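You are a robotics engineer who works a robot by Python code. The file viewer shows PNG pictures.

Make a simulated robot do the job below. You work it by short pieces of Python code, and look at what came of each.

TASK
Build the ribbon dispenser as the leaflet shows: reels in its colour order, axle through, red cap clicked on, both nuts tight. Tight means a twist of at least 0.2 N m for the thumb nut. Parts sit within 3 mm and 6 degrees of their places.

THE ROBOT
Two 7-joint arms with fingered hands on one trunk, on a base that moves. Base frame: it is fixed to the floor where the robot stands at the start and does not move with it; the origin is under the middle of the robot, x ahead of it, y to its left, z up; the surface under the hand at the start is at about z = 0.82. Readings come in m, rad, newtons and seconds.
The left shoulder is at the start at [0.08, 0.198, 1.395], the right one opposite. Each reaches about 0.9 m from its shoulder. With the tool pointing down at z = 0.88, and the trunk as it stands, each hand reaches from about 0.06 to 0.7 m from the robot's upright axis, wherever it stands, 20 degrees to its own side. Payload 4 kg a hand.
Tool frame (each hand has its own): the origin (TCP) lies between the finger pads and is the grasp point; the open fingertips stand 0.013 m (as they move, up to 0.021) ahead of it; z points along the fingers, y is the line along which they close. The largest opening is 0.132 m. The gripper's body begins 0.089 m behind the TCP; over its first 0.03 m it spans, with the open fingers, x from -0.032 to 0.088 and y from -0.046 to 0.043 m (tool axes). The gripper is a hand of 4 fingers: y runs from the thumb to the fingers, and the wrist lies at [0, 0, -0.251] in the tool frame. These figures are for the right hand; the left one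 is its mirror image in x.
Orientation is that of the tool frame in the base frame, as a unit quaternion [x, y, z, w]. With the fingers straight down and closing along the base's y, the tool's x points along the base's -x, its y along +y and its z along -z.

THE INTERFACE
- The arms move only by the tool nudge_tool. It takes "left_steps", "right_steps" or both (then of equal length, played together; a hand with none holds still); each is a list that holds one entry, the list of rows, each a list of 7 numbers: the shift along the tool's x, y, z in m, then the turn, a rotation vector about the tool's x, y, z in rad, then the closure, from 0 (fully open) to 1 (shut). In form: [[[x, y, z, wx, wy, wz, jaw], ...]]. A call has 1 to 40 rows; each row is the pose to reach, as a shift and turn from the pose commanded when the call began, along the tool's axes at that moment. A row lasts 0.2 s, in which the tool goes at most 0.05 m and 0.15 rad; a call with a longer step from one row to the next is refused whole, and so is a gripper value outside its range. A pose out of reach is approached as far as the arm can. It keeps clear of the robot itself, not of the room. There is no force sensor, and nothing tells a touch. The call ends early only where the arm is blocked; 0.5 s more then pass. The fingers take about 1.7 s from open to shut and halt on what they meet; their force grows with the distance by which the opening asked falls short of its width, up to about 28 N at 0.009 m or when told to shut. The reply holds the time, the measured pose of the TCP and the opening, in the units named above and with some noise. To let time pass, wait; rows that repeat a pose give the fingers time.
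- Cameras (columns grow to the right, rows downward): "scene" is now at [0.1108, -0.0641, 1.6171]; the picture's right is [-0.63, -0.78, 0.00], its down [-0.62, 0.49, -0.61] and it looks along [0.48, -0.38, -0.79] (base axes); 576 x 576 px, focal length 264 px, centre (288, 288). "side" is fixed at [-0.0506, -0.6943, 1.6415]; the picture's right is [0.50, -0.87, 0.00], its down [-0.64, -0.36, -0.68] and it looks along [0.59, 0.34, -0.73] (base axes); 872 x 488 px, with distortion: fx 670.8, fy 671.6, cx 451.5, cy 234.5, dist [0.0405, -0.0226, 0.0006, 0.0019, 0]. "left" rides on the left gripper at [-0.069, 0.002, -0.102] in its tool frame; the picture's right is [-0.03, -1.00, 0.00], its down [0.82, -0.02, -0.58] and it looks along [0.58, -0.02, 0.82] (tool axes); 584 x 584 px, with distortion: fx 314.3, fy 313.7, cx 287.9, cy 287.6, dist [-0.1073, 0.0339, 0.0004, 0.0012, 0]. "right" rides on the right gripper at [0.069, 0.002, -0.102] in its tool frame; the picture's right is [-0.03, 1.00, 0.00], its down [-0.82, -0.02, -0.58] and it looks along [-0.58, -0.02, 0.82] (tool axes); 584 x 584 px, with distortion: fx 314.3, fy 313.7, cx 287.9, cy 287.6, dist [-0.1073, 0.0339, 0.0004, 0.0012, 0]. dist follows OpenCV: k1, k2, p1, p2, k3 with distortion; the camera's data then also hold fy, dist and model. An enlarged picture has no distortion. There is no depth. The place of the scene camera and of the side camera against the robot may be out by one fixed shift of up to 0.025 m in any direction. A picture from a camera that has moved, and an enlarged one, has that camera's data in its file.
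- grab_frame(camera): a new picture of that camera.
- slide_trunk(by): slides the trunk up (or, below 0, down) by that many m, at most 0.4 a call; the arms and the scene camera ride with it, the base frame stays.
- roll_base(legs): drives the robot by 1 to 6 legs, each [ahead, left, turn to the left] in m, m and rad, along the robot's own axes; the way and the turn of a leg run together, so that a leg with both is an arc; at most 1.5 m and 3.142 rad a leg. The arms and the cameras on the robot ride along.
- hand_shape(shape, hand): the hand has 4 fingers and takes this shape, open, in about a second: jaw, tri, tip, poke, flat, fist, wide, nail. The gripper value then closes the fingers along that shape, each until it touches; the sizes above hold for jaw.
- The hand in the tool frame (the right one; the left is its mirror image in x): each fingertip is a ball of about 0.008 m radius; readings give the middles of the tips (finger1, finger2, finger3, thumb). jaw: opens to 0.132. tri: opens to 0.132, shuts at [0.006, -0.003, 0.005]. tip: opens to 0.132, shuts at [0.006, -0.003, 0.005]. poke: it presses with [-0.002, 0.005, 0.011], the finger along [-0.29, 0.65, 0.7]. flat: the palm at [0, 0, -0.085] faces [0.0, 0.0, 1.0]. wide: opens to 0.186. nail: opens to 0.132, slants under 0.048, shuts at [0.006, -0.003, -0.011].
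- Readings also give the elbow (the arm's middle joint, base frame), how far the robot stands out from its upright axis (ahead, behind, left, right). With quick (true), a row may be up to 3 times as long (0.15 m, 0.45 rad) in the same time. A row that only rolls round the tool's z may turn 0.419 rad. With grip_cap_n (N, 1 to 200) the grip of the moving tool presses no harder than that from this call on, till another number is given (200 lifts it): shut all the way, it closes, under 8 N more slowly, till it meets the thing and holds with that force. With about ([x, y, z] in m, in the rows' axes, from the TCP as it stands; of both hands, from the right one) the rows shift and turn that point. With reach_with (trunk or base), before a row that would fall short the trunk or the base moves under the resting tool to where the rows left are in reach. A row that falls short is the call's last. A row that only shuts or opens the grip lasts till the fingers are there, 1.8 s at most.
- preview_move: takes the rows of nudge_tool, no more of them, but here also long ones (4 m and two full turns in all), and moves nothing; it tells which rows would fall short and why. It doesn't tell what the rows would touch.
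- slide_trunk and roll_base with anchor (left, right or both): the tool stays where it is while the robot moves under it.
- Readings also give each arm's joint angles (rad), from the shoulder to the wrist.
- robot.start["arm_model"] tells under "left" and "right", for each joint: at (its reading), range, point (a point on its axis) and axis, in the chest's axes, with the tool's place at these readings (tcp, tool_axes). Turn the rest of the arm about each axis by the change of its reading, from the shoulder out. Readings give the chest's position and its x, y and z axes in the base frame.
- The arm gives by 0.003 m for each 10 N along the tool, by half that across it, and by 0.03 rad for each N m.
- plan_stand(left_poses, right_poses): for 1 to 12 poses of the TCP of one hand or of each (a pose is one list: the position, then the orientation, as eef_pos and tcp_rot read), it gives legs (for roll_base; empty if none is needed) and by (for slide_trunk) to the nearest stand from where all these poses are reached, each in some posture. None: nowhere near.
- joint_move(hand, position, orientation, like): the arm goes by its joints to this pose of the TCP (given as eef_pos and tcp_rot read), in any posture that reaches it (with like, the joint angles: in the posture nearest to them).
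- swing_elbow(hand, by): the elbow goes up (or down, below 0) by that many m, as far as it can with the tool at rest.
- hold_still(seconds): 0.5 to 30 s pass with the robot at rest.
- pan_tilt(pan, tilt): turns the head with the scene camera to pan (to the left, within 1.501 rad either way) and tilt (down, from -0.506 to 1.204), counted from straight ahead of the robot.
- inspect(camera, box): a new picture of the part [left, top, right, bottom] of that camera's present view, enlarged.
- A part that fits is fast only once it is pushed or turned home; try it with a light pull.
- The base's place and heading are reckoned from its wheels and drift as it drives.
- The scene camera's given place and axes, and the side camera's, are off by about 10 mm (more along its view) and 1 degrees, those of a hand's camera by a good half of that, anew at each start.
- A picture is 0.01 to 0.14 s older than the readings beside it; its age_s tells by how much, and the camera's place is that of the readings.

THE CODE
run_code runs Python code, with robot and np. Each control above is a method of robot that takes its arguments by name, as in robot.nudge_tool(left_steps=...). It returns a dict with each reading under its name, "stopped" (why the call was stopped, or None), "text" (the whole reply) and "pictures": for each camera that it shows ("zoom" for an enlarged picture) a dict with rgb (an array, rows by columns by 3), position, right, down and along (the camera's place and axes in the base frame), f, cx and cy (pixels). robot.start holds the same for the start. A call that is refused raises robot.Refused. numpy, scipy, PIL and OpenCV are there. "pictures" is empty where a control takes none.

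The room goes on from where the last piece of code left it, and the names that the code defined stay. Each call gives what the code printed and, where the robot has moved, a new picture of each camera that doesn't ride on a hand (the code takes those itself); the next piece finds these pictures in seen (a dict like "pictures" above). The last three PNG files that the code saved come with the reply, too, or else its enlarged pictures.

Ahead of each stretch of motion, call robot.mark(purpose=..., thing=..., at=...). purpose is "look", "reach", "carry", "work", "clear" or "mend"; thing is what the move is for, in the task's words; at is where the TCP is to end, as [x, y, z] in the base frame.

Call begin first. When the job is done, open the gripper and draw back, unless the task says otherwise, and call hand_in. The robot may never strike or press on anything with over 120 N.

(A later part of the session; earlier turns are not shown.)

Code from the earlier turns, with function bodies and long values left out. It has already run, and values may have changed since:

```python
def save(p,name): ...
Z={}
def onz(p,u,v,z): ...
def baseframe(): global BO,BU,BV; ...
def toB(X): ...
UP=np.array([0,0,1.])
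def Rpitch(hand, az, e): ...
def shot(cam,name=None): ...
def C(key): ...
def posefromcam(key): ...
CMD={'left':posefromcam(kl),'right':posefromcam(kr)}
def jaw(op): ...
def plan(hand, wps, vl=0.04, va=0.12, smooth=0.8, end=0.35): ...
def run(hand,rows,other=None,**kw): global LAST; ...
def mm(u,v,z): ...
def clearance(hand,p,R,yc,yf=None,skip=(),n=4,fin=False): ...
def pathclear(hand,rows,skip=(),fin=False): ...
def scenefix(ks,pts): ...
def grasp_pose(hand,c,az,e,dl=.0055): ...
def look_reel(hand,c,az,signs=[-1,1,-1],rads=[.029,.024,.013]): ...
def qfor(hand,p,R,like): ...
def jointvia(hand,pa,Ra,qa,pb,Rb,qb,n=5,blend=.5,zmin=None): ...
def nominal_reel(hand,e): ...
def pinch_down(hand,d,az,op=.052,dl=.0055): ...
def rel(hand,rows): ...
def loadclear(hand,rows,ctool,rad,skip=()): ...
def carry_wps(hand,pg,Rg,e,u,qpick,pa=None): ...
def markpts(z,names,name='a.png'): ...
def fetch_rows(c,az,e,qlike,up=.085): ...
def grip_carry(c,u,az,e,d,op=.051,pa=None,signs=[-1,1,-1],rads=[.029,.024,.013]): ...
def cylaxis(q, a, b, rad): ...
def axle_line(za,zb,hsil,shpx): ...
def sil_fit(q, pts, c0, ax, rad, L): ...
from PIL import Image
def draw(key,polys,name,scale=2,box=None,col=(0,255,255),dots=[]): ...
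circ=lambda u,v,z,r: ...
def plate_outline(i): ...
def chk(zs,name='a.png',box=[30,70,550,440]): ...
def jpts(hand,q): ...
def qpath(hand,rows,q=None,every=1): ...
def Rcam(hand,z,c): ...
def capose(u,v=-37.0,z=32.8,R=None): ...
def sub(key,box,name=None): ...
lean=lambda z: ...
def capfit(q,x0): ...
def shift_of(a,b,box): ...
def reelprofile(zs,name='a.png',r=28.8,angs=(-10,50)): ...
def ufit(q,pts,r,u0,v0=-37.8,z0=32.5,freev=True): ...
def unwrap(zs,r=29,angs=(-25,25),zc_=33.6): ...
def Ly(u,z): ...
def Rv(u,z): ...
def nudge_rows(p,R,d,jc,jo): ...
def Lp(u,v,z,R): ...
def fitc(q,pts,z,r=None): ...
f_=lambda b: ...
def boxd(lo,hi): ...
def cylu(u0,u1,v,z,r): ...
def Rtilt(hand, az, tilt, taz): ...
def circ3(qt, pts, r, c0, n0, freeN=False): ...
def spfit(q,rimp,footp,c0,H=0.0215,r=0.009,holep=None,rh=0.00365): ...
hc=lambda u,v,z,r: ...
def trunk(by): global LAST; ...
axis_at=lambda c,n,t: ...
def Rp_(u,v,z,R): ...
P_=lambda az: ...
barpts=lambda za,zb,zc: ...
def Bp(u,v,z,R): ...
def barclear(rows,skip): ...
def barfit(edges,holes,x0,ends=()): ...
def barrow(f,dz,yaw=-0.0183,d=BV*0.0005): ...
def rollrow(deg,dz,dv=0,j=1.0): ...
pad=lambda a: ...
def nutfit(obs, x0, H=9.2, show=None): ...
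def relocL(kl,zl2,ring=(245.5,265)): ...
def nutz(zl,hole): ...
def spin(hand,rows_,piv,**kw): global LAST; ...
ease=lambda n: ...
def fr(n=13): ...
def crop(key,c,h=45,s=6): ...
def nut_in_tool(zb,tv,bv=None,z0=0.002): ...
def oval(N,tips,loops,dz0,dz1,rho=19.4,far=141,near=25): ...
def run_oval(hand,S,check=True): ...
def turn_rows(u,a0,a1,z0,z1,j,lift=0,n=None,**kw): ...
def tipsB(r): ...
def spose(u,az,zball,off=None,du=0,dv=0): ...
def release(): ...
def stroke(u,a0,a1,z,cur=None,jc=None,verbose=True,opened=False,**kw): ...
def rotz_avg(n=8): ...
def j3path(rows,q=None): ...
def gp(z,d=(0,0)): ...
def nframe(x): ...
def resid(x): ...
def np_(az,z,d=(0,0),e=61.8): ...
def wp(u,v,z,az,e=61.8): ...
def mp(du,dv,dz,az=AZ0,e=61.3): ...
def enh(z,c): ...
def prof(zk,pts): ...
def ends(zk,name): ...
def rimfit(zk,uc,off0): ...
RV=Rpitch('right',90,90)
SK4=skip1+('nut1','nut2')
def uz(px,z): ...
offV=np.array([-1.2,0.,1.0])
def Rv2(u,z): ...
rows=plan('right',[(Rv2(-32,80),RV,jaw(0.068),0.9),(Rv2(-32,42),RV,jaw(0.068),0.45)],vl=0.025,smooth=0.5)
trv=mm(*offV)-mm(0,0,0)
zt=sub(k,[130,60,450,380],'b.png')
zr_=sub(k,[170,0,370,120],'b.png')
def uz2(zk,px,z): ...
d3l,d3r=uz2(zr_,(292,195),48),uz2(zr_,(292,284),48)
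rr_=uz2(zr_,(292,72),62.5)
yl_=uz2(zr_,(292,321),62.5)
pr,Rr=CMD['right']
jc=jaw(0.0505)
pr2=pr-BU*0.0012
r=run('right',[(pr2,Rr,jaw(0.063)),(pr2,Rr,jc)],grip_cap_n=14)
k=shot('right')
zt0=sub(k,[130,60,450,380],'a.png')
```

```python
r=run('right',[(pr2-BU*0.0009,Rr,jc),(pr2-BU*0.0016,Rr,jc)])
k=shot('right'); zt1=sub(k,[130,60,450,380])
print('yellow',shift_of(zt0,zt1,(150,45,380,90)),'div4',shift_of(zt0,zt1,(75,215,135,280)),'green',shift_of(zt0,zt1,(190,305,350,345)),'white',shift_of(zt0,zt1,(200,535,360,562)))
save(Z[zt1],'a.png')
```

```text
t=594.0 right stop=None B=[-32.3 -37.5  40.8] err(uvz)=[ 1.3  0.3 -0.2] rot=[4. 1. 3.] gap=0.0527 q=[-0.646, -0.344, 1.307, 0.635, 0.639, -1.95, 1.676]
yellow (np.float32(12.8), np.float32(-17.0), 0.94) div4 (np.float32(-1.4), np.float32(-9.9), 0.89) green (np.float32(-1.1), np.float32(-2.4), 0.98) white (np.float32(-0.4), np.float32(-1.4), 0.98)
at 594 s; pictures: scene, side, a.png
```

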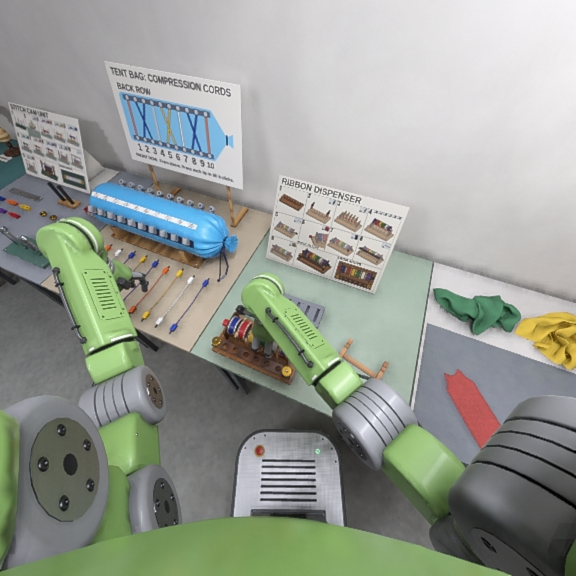

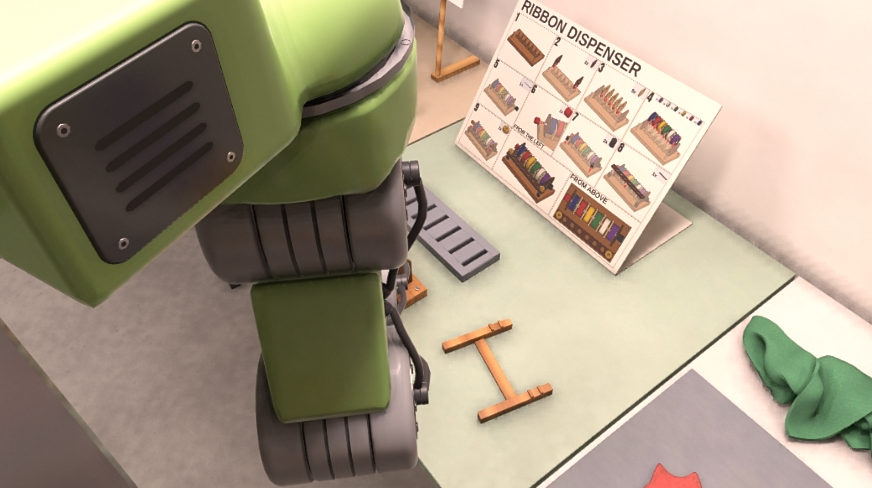

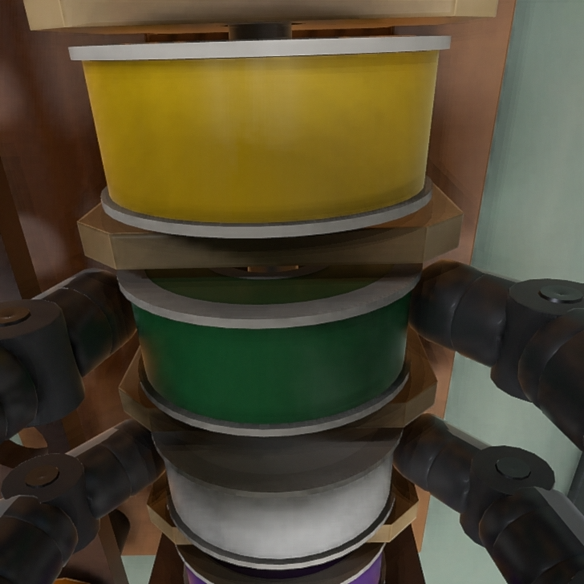

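```python
r=run('right',[(CMD['right'][0],Rr,jaw(0.069))]); print(r['right_fingertips'])
t=np.array(r['right_fingertips']); assert np.abs(t[:,1]).min()>0.039
offV=np.array([0.6,-0.3,0.0]); trv=mm(*offV)-mm(0,0,0)
UT=35.2
p0=CMD['right'][0]
rows=plan('right',[(p0+UP*0.040,RV,jaw(0.069),0.6),(Rv2(UT,81),RV,jaw(0.069),0.9),(Rv2(UT,41.5),RV,jaw(0.068),0.45)],vl=0.027,smooth=0.5)
print([np.round(toB(p)*1000).tolist() for p,_,_ in rows])
pc_=pathclear('right',[(p+trv,R,j) for p,R,j in rows],SK4+('baron',)); print(pc_)
assert pc_[0][0]>1.5
robot.mark(purpose='reach',thing='red reel',at=[float(x) for x in rows[-1][0]])
r=run('right',rows)
k=shot('right','a.png'); zt=sub(k,[130,60,450,380],'b.png')
```

```text
t=595.2 right stop=None B=[-32.6 -37.5  41.1] err(uvz)=[1.  0.3 0.1] rot=[4. 1. 3.] gap=0.0684 q=[-0.646, -0.346, 1.309, 0.635, 0.639, -1.951, 1.677]
[[0.0181, 0.0429, 0.0064], [-0.0186, 0.0429, 0.0053], [-0.0184, -0.0422, 0.0049], [0.0178, -0.0417, 0.0051]]
[[-34.0, -38.0, 51.0], [-34.0, -38.0, 66.0], [-31.0, -38.0, 79.0], [-11.0, -38.0, 81.0], [11.0, -38.0, 81.0], [31.0, -38.0, 80.0], [35.0, -38.0, 70.0], [35.0, -38.0, 59.0], [35.0, -38.0, 48.0], [35.0, -37.0, 41.0]]
[(4.6, 9, 'reel2', 'fingerCam'), (5.6, 8, 'reel2', 'fingerCam')]
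t=597.7 right stop=None B=[ 35.9 -38.4  42.8] err(uvz)=[ 1.3 -0.9  1.3] rot=[4. 1. 3.] gap=0.0686 q=[-0.721, -0.017, 1.126, 0.445, 0.607, -1.887, 1.719]
at 598 s; pictures: scene, side, a.png, b.png
```

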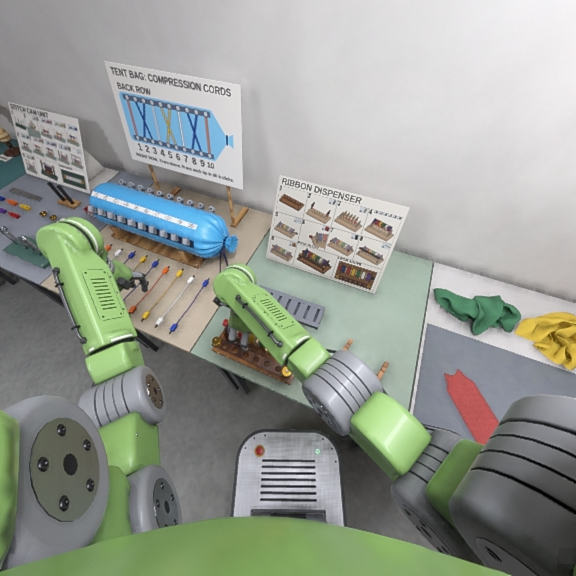

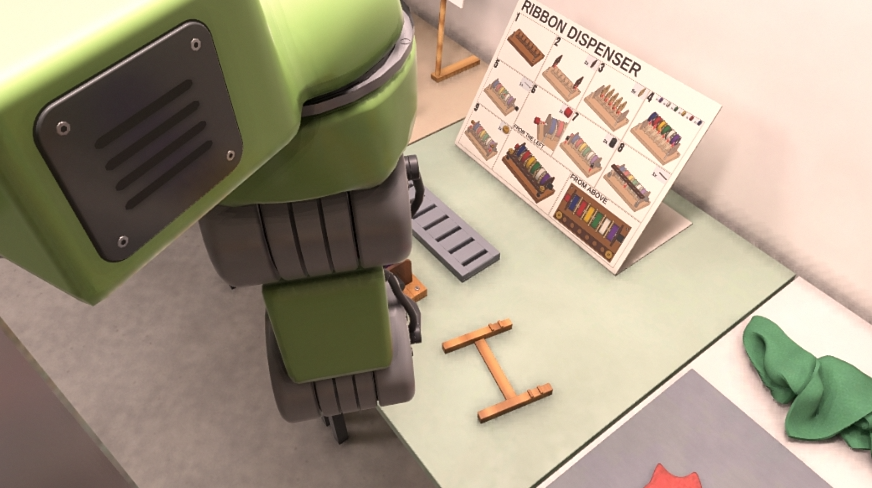

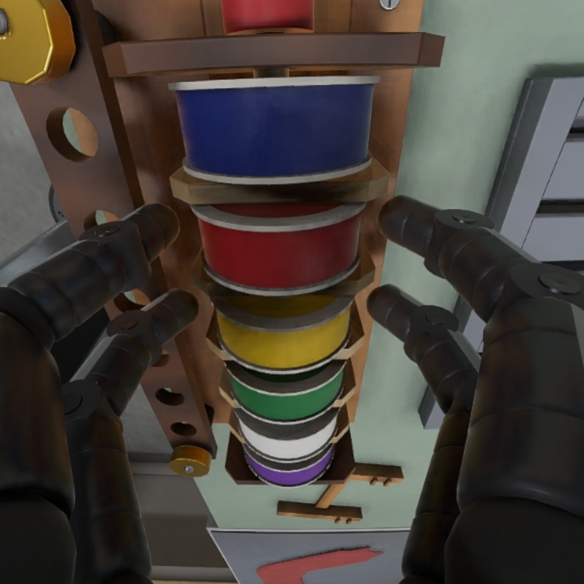

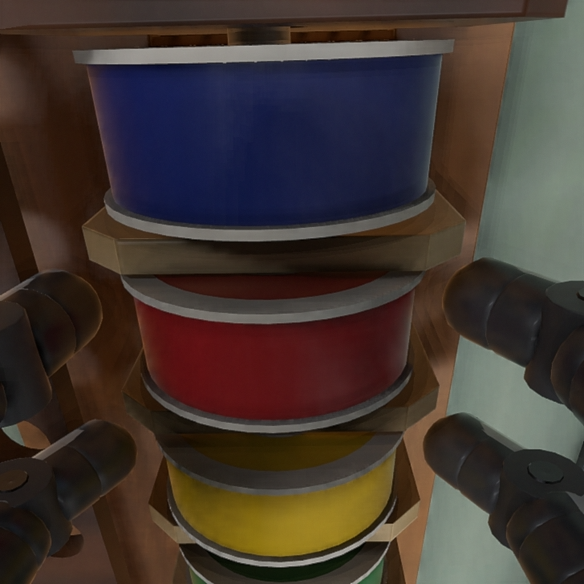

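```python
pr,Rr=CMD['right']; pr2=pr-BU*0.0004
robot.mark(purpose='mend',thing='red reel',at=[float(x) for x in pr2-BU*0.0018])
r=run('right',[(pr2,Rr,jaw(0.063)),(pr2,Rr,jc)]); print(r['right_fingertips'])
k=shot('right'); zt0=sub(k,[130,60,450,380])
r=run('right',[(pr2-BU*0.001,Rr,jc),(pr2-BU*0.0018,Rr,jc)])
k=shot('right'); zt1=sub(k,[130,60,450,380],'a.png')
for a_,b_ in ((zt,zt0),(zt0,zt1),(zt,zt1)):
    print('div2',shift_of(a_,b_,(75,200,135,270)),'red',shift_of(a_,b_,(190,300,350,340)),'yellow',shift_of(a_,b_,(200,530,360,562)),'div4',shift_of(a_,b_,(140,490,185,550)))
```

```text
t=599.2 right stop=None B=[ 36.  -38.1  43.1] err(uvz)=[ 1.8 -0.6  1.6] rot=[3. 2. 3.] gap=0.0527 q=[-0.721, -0.019, 1.127, 0.447, 0.606, -1.887, 1.719]
[[0.0179, 0.0339, 0.0057], [-0.0179, 0.0341, 0.0049], [-0.0185, -0.0336, 0.0051], [0.0188, -0.0339, 0.0046]]
t=600.1 right stop=None B=[ 33.3 -37.9  41.8] err(uvz)=[ 0.9 -0.4  0.3] rot=[1. 3. 3.] gap=0.053 q=[-0.719, -0.031, 1.136, 0.454, 0.607, -1.888, 1.719]
div2 (np.float32(-1.4), np.float32(-0.5), 0.96) red (np.float32(-6.6), np.float32(-0.9), 0.99) yellow (np.float32(-1.5), np.float32(-1.0), 0.99) div4 (np.float32(-1.1), np.float32(-0.6), 0.96)
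div2 (np.float32(-2.2), np.float32(-12.9), 0.92) red (np.float32(0.1), np.float32(3.3), 0.97) yellow (np.float32(-0.2), np.float32(0.7), 0.97) div4 (np.float32(-1.5), np.float32(-5.8), 0.9)
div2 (np.float32(-3.8), np.float32(-14.1), 0.94) red (np.float32(-6.4), np.float32(2.3), 0.97) yellow (np.float32(-1.7), np.float32(-0.2), 0.97) div4 (np.float32(-2.6), np.float32(-7.0), 0.85)
at 600 s; pictures: scene, side, a.png
```

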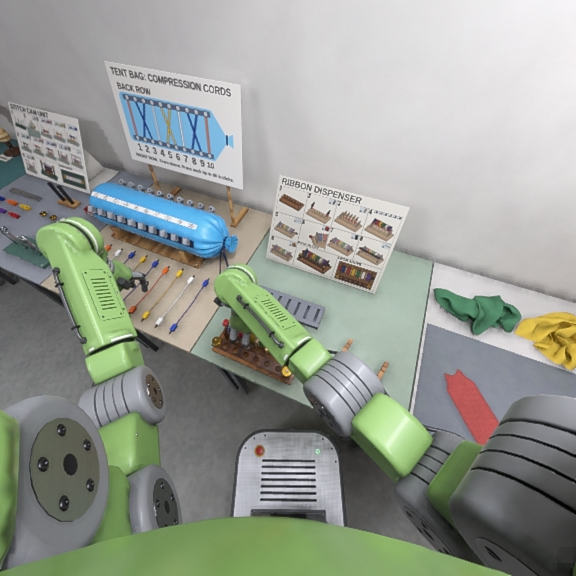

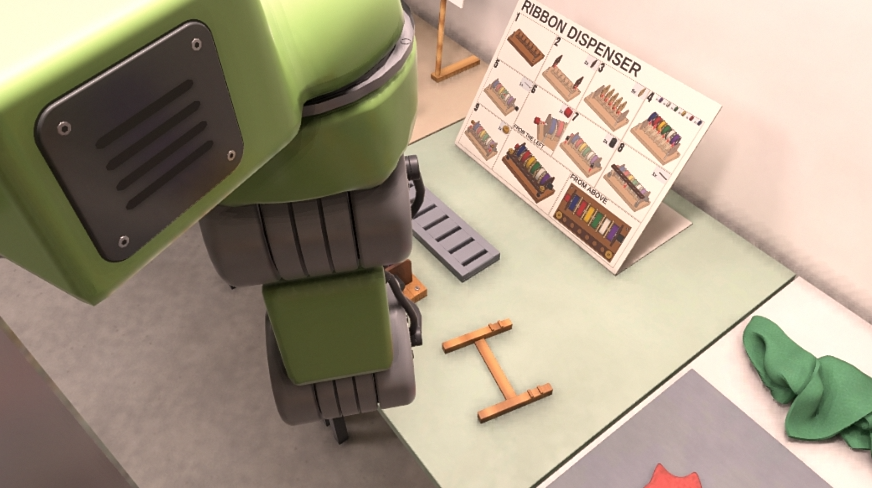

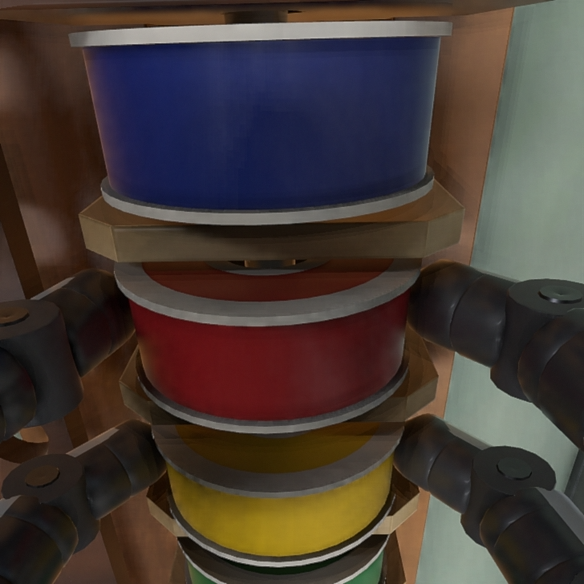

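```python
robot.mark(purpose='clear',thing='red reel',at=[float(x) for x in mm(-205,-55,125)])
r=run('right',[(CMD['right'][0],Rr,jaw(0.069))]); print(r['right_fingertips'])
t=np.array(r['right_fingertips']); assert np.abs(t[:,1]).min()>0.039
p0=CMD['right'][0]
rows=plan('right',[(p0+UP*0.046,RV,jaw(0.069),0.55),(mm(-30,-40,112),Rpitch('right',100,86),jaw(0.075)),(mm(-205,-55,125),Rpitch('right',135,72),jaw(0.085))],vl=0.038,smooth=0.6)
pc_=pathclear('right',[(p+trv,R,j) for p,R,j in rows],SK4+('baron',),fin=True); print(pc_); j3path(rows[-3:])
pv_=robot.preview_move(right_steps=[rel('right',rows)])['text']; print(pv_[:60])
assert pc_[0][0]>1.5 and 'every row' in pv_
r=run('right',rows)
ks=shot('scene'); zs=sub(ks,[205,300,315,390],'a.png')
```

```text
t=601.3 right stop=None B=[ 33.8 -37.8  40.7] err(uvz)=[ 1.4 -0.3 -0.8] rot=[4. 1. 3.] gap=0.0683 q=[-0.719, -0.031, 1.134, 0.452, 0.607, -1.888, 1.717]
[[0.018, 0.0426, 0.0051], [-0.0184, 0.0416, 0.0048], [-0.0179, -0.0419, 0.0044], [0.0177, -0.0416, 0.0051]]
[(7.6, 0, 'reel2', 'fingerCam'), (17.1, 1, 'reel2', 'fingerCam')]
[-160.  -51.  122.] [-0.25 -1.02  1.66  1.12] [-0.062 -0.231 -0.087]
[-190.  -54.  124.] [-0.13 -1.09  1.66  1.18] [-0.07  -0.216 -0.078]
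[-205.  -55.  125.] [-0.07 -1.11  1.66  1.2 ] [-0.073 -0.207 -0.074]
every row is in reach
right fingertips at the last pose, as 
t=604.0 right stop=None B=[-204.2  -53.1  124.7] err(uvz)=[ 0.8  1.9 -0.3] rot=[-2.  6. -2.] gap=0.084 q=[-0.075, -1.105, 1.648, 1.216, 1.18, -2.334, 0.623]
at 604 s; pictures: scene, side, a.png
```

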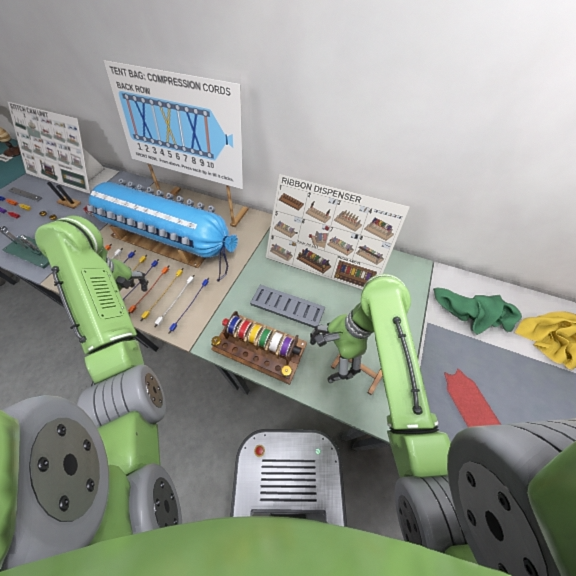

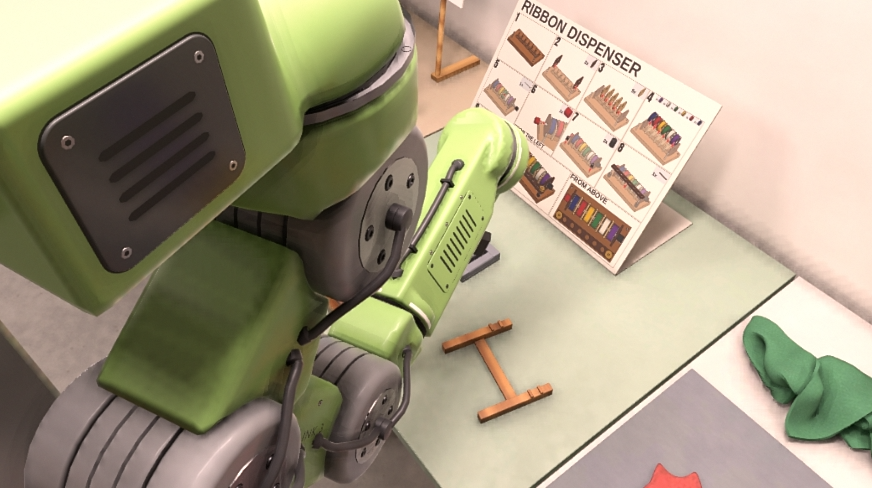

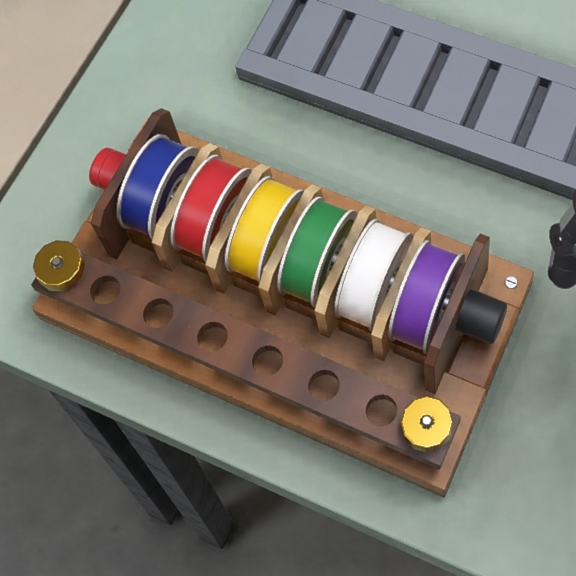

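```python
pts=[(zs,mm(112.2,-103.9,46.2),56,262),(zs,mm(-112.2,-103.9,46.2),427,421)]
for u_,px in zip((85,51,17,-17,-51,-85),((105,290),(158,313),(212,336),(267,361),(324,385),(381,410))): pts.append((zs,mm(u_,-103.9,31.0),*px))
scenefix(ks,pts)
chk(zs,'a.png',box=[30,70,550,500])
z6=sub(ks,[240,322,284,366]); zL=sub(ks,[210,312,254,356]); zR=sub(ks,[268,330,312,374])
Image.fromarray(np.vstack([unwrap(x) for x in (zL,z6,zR)])).save('b.png')
kl=shot('left'); zl=sub(kl,[235,360,395,520],'c.png')
```

```text
res [ 0.3 -0.   0.7  0.6 -0.5  0.2 -0.3  0.1 -0.1  0.5  0.2 -0.7 -0.4 -0.3  0.1 -0.5]
at 604 s; pictures: a.png, b.png, c.png
```

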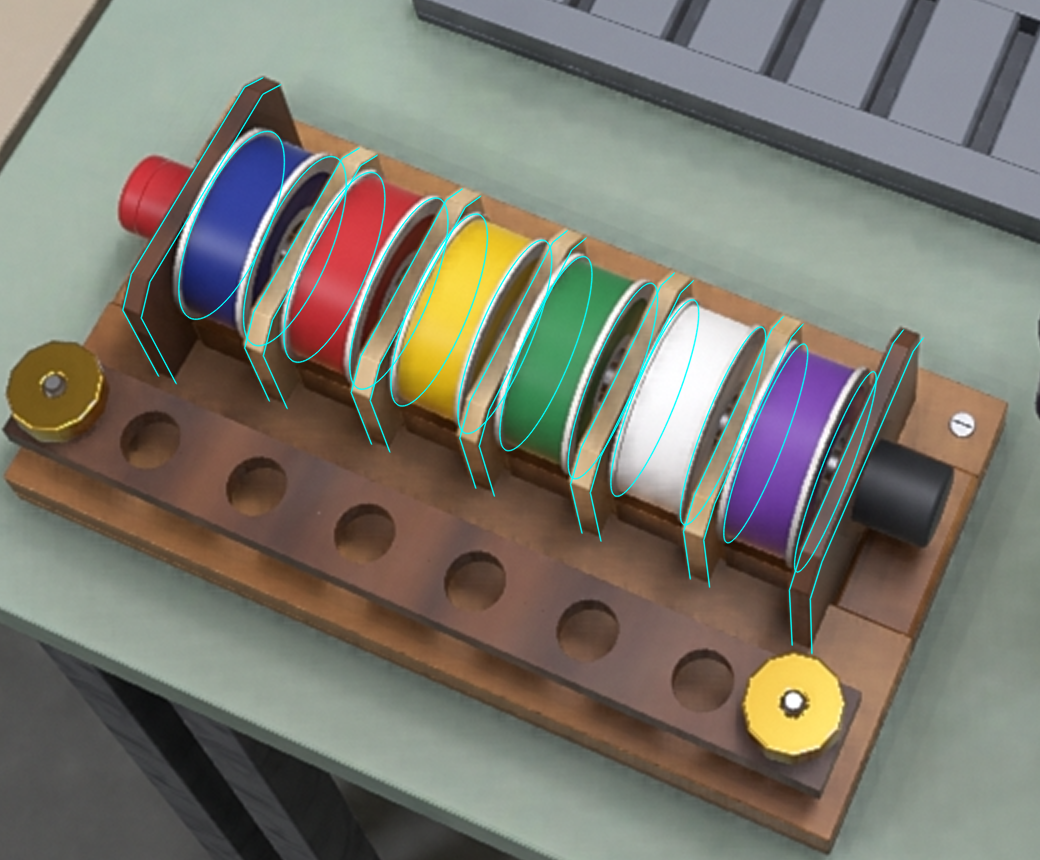

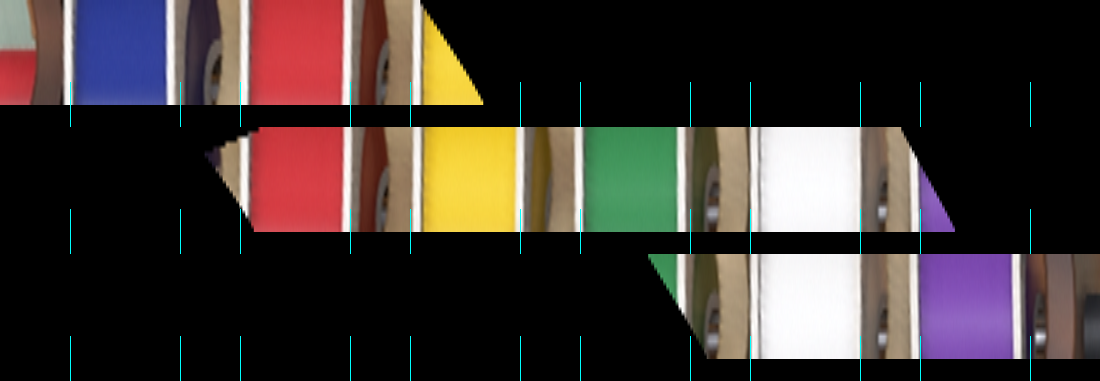

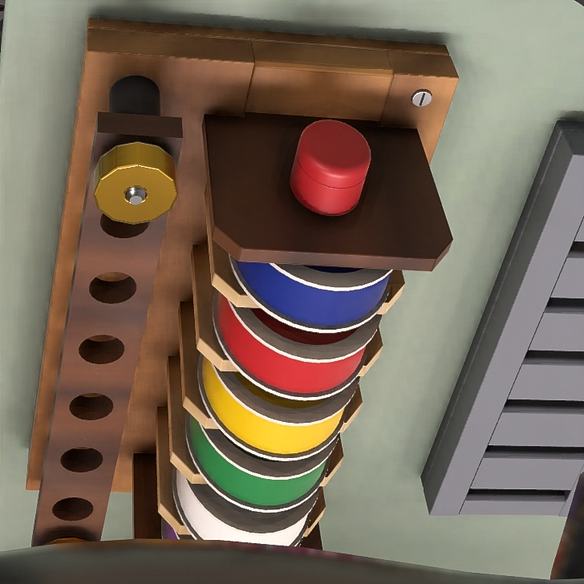

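Request:
hand_in()

```text
Handed in.
```

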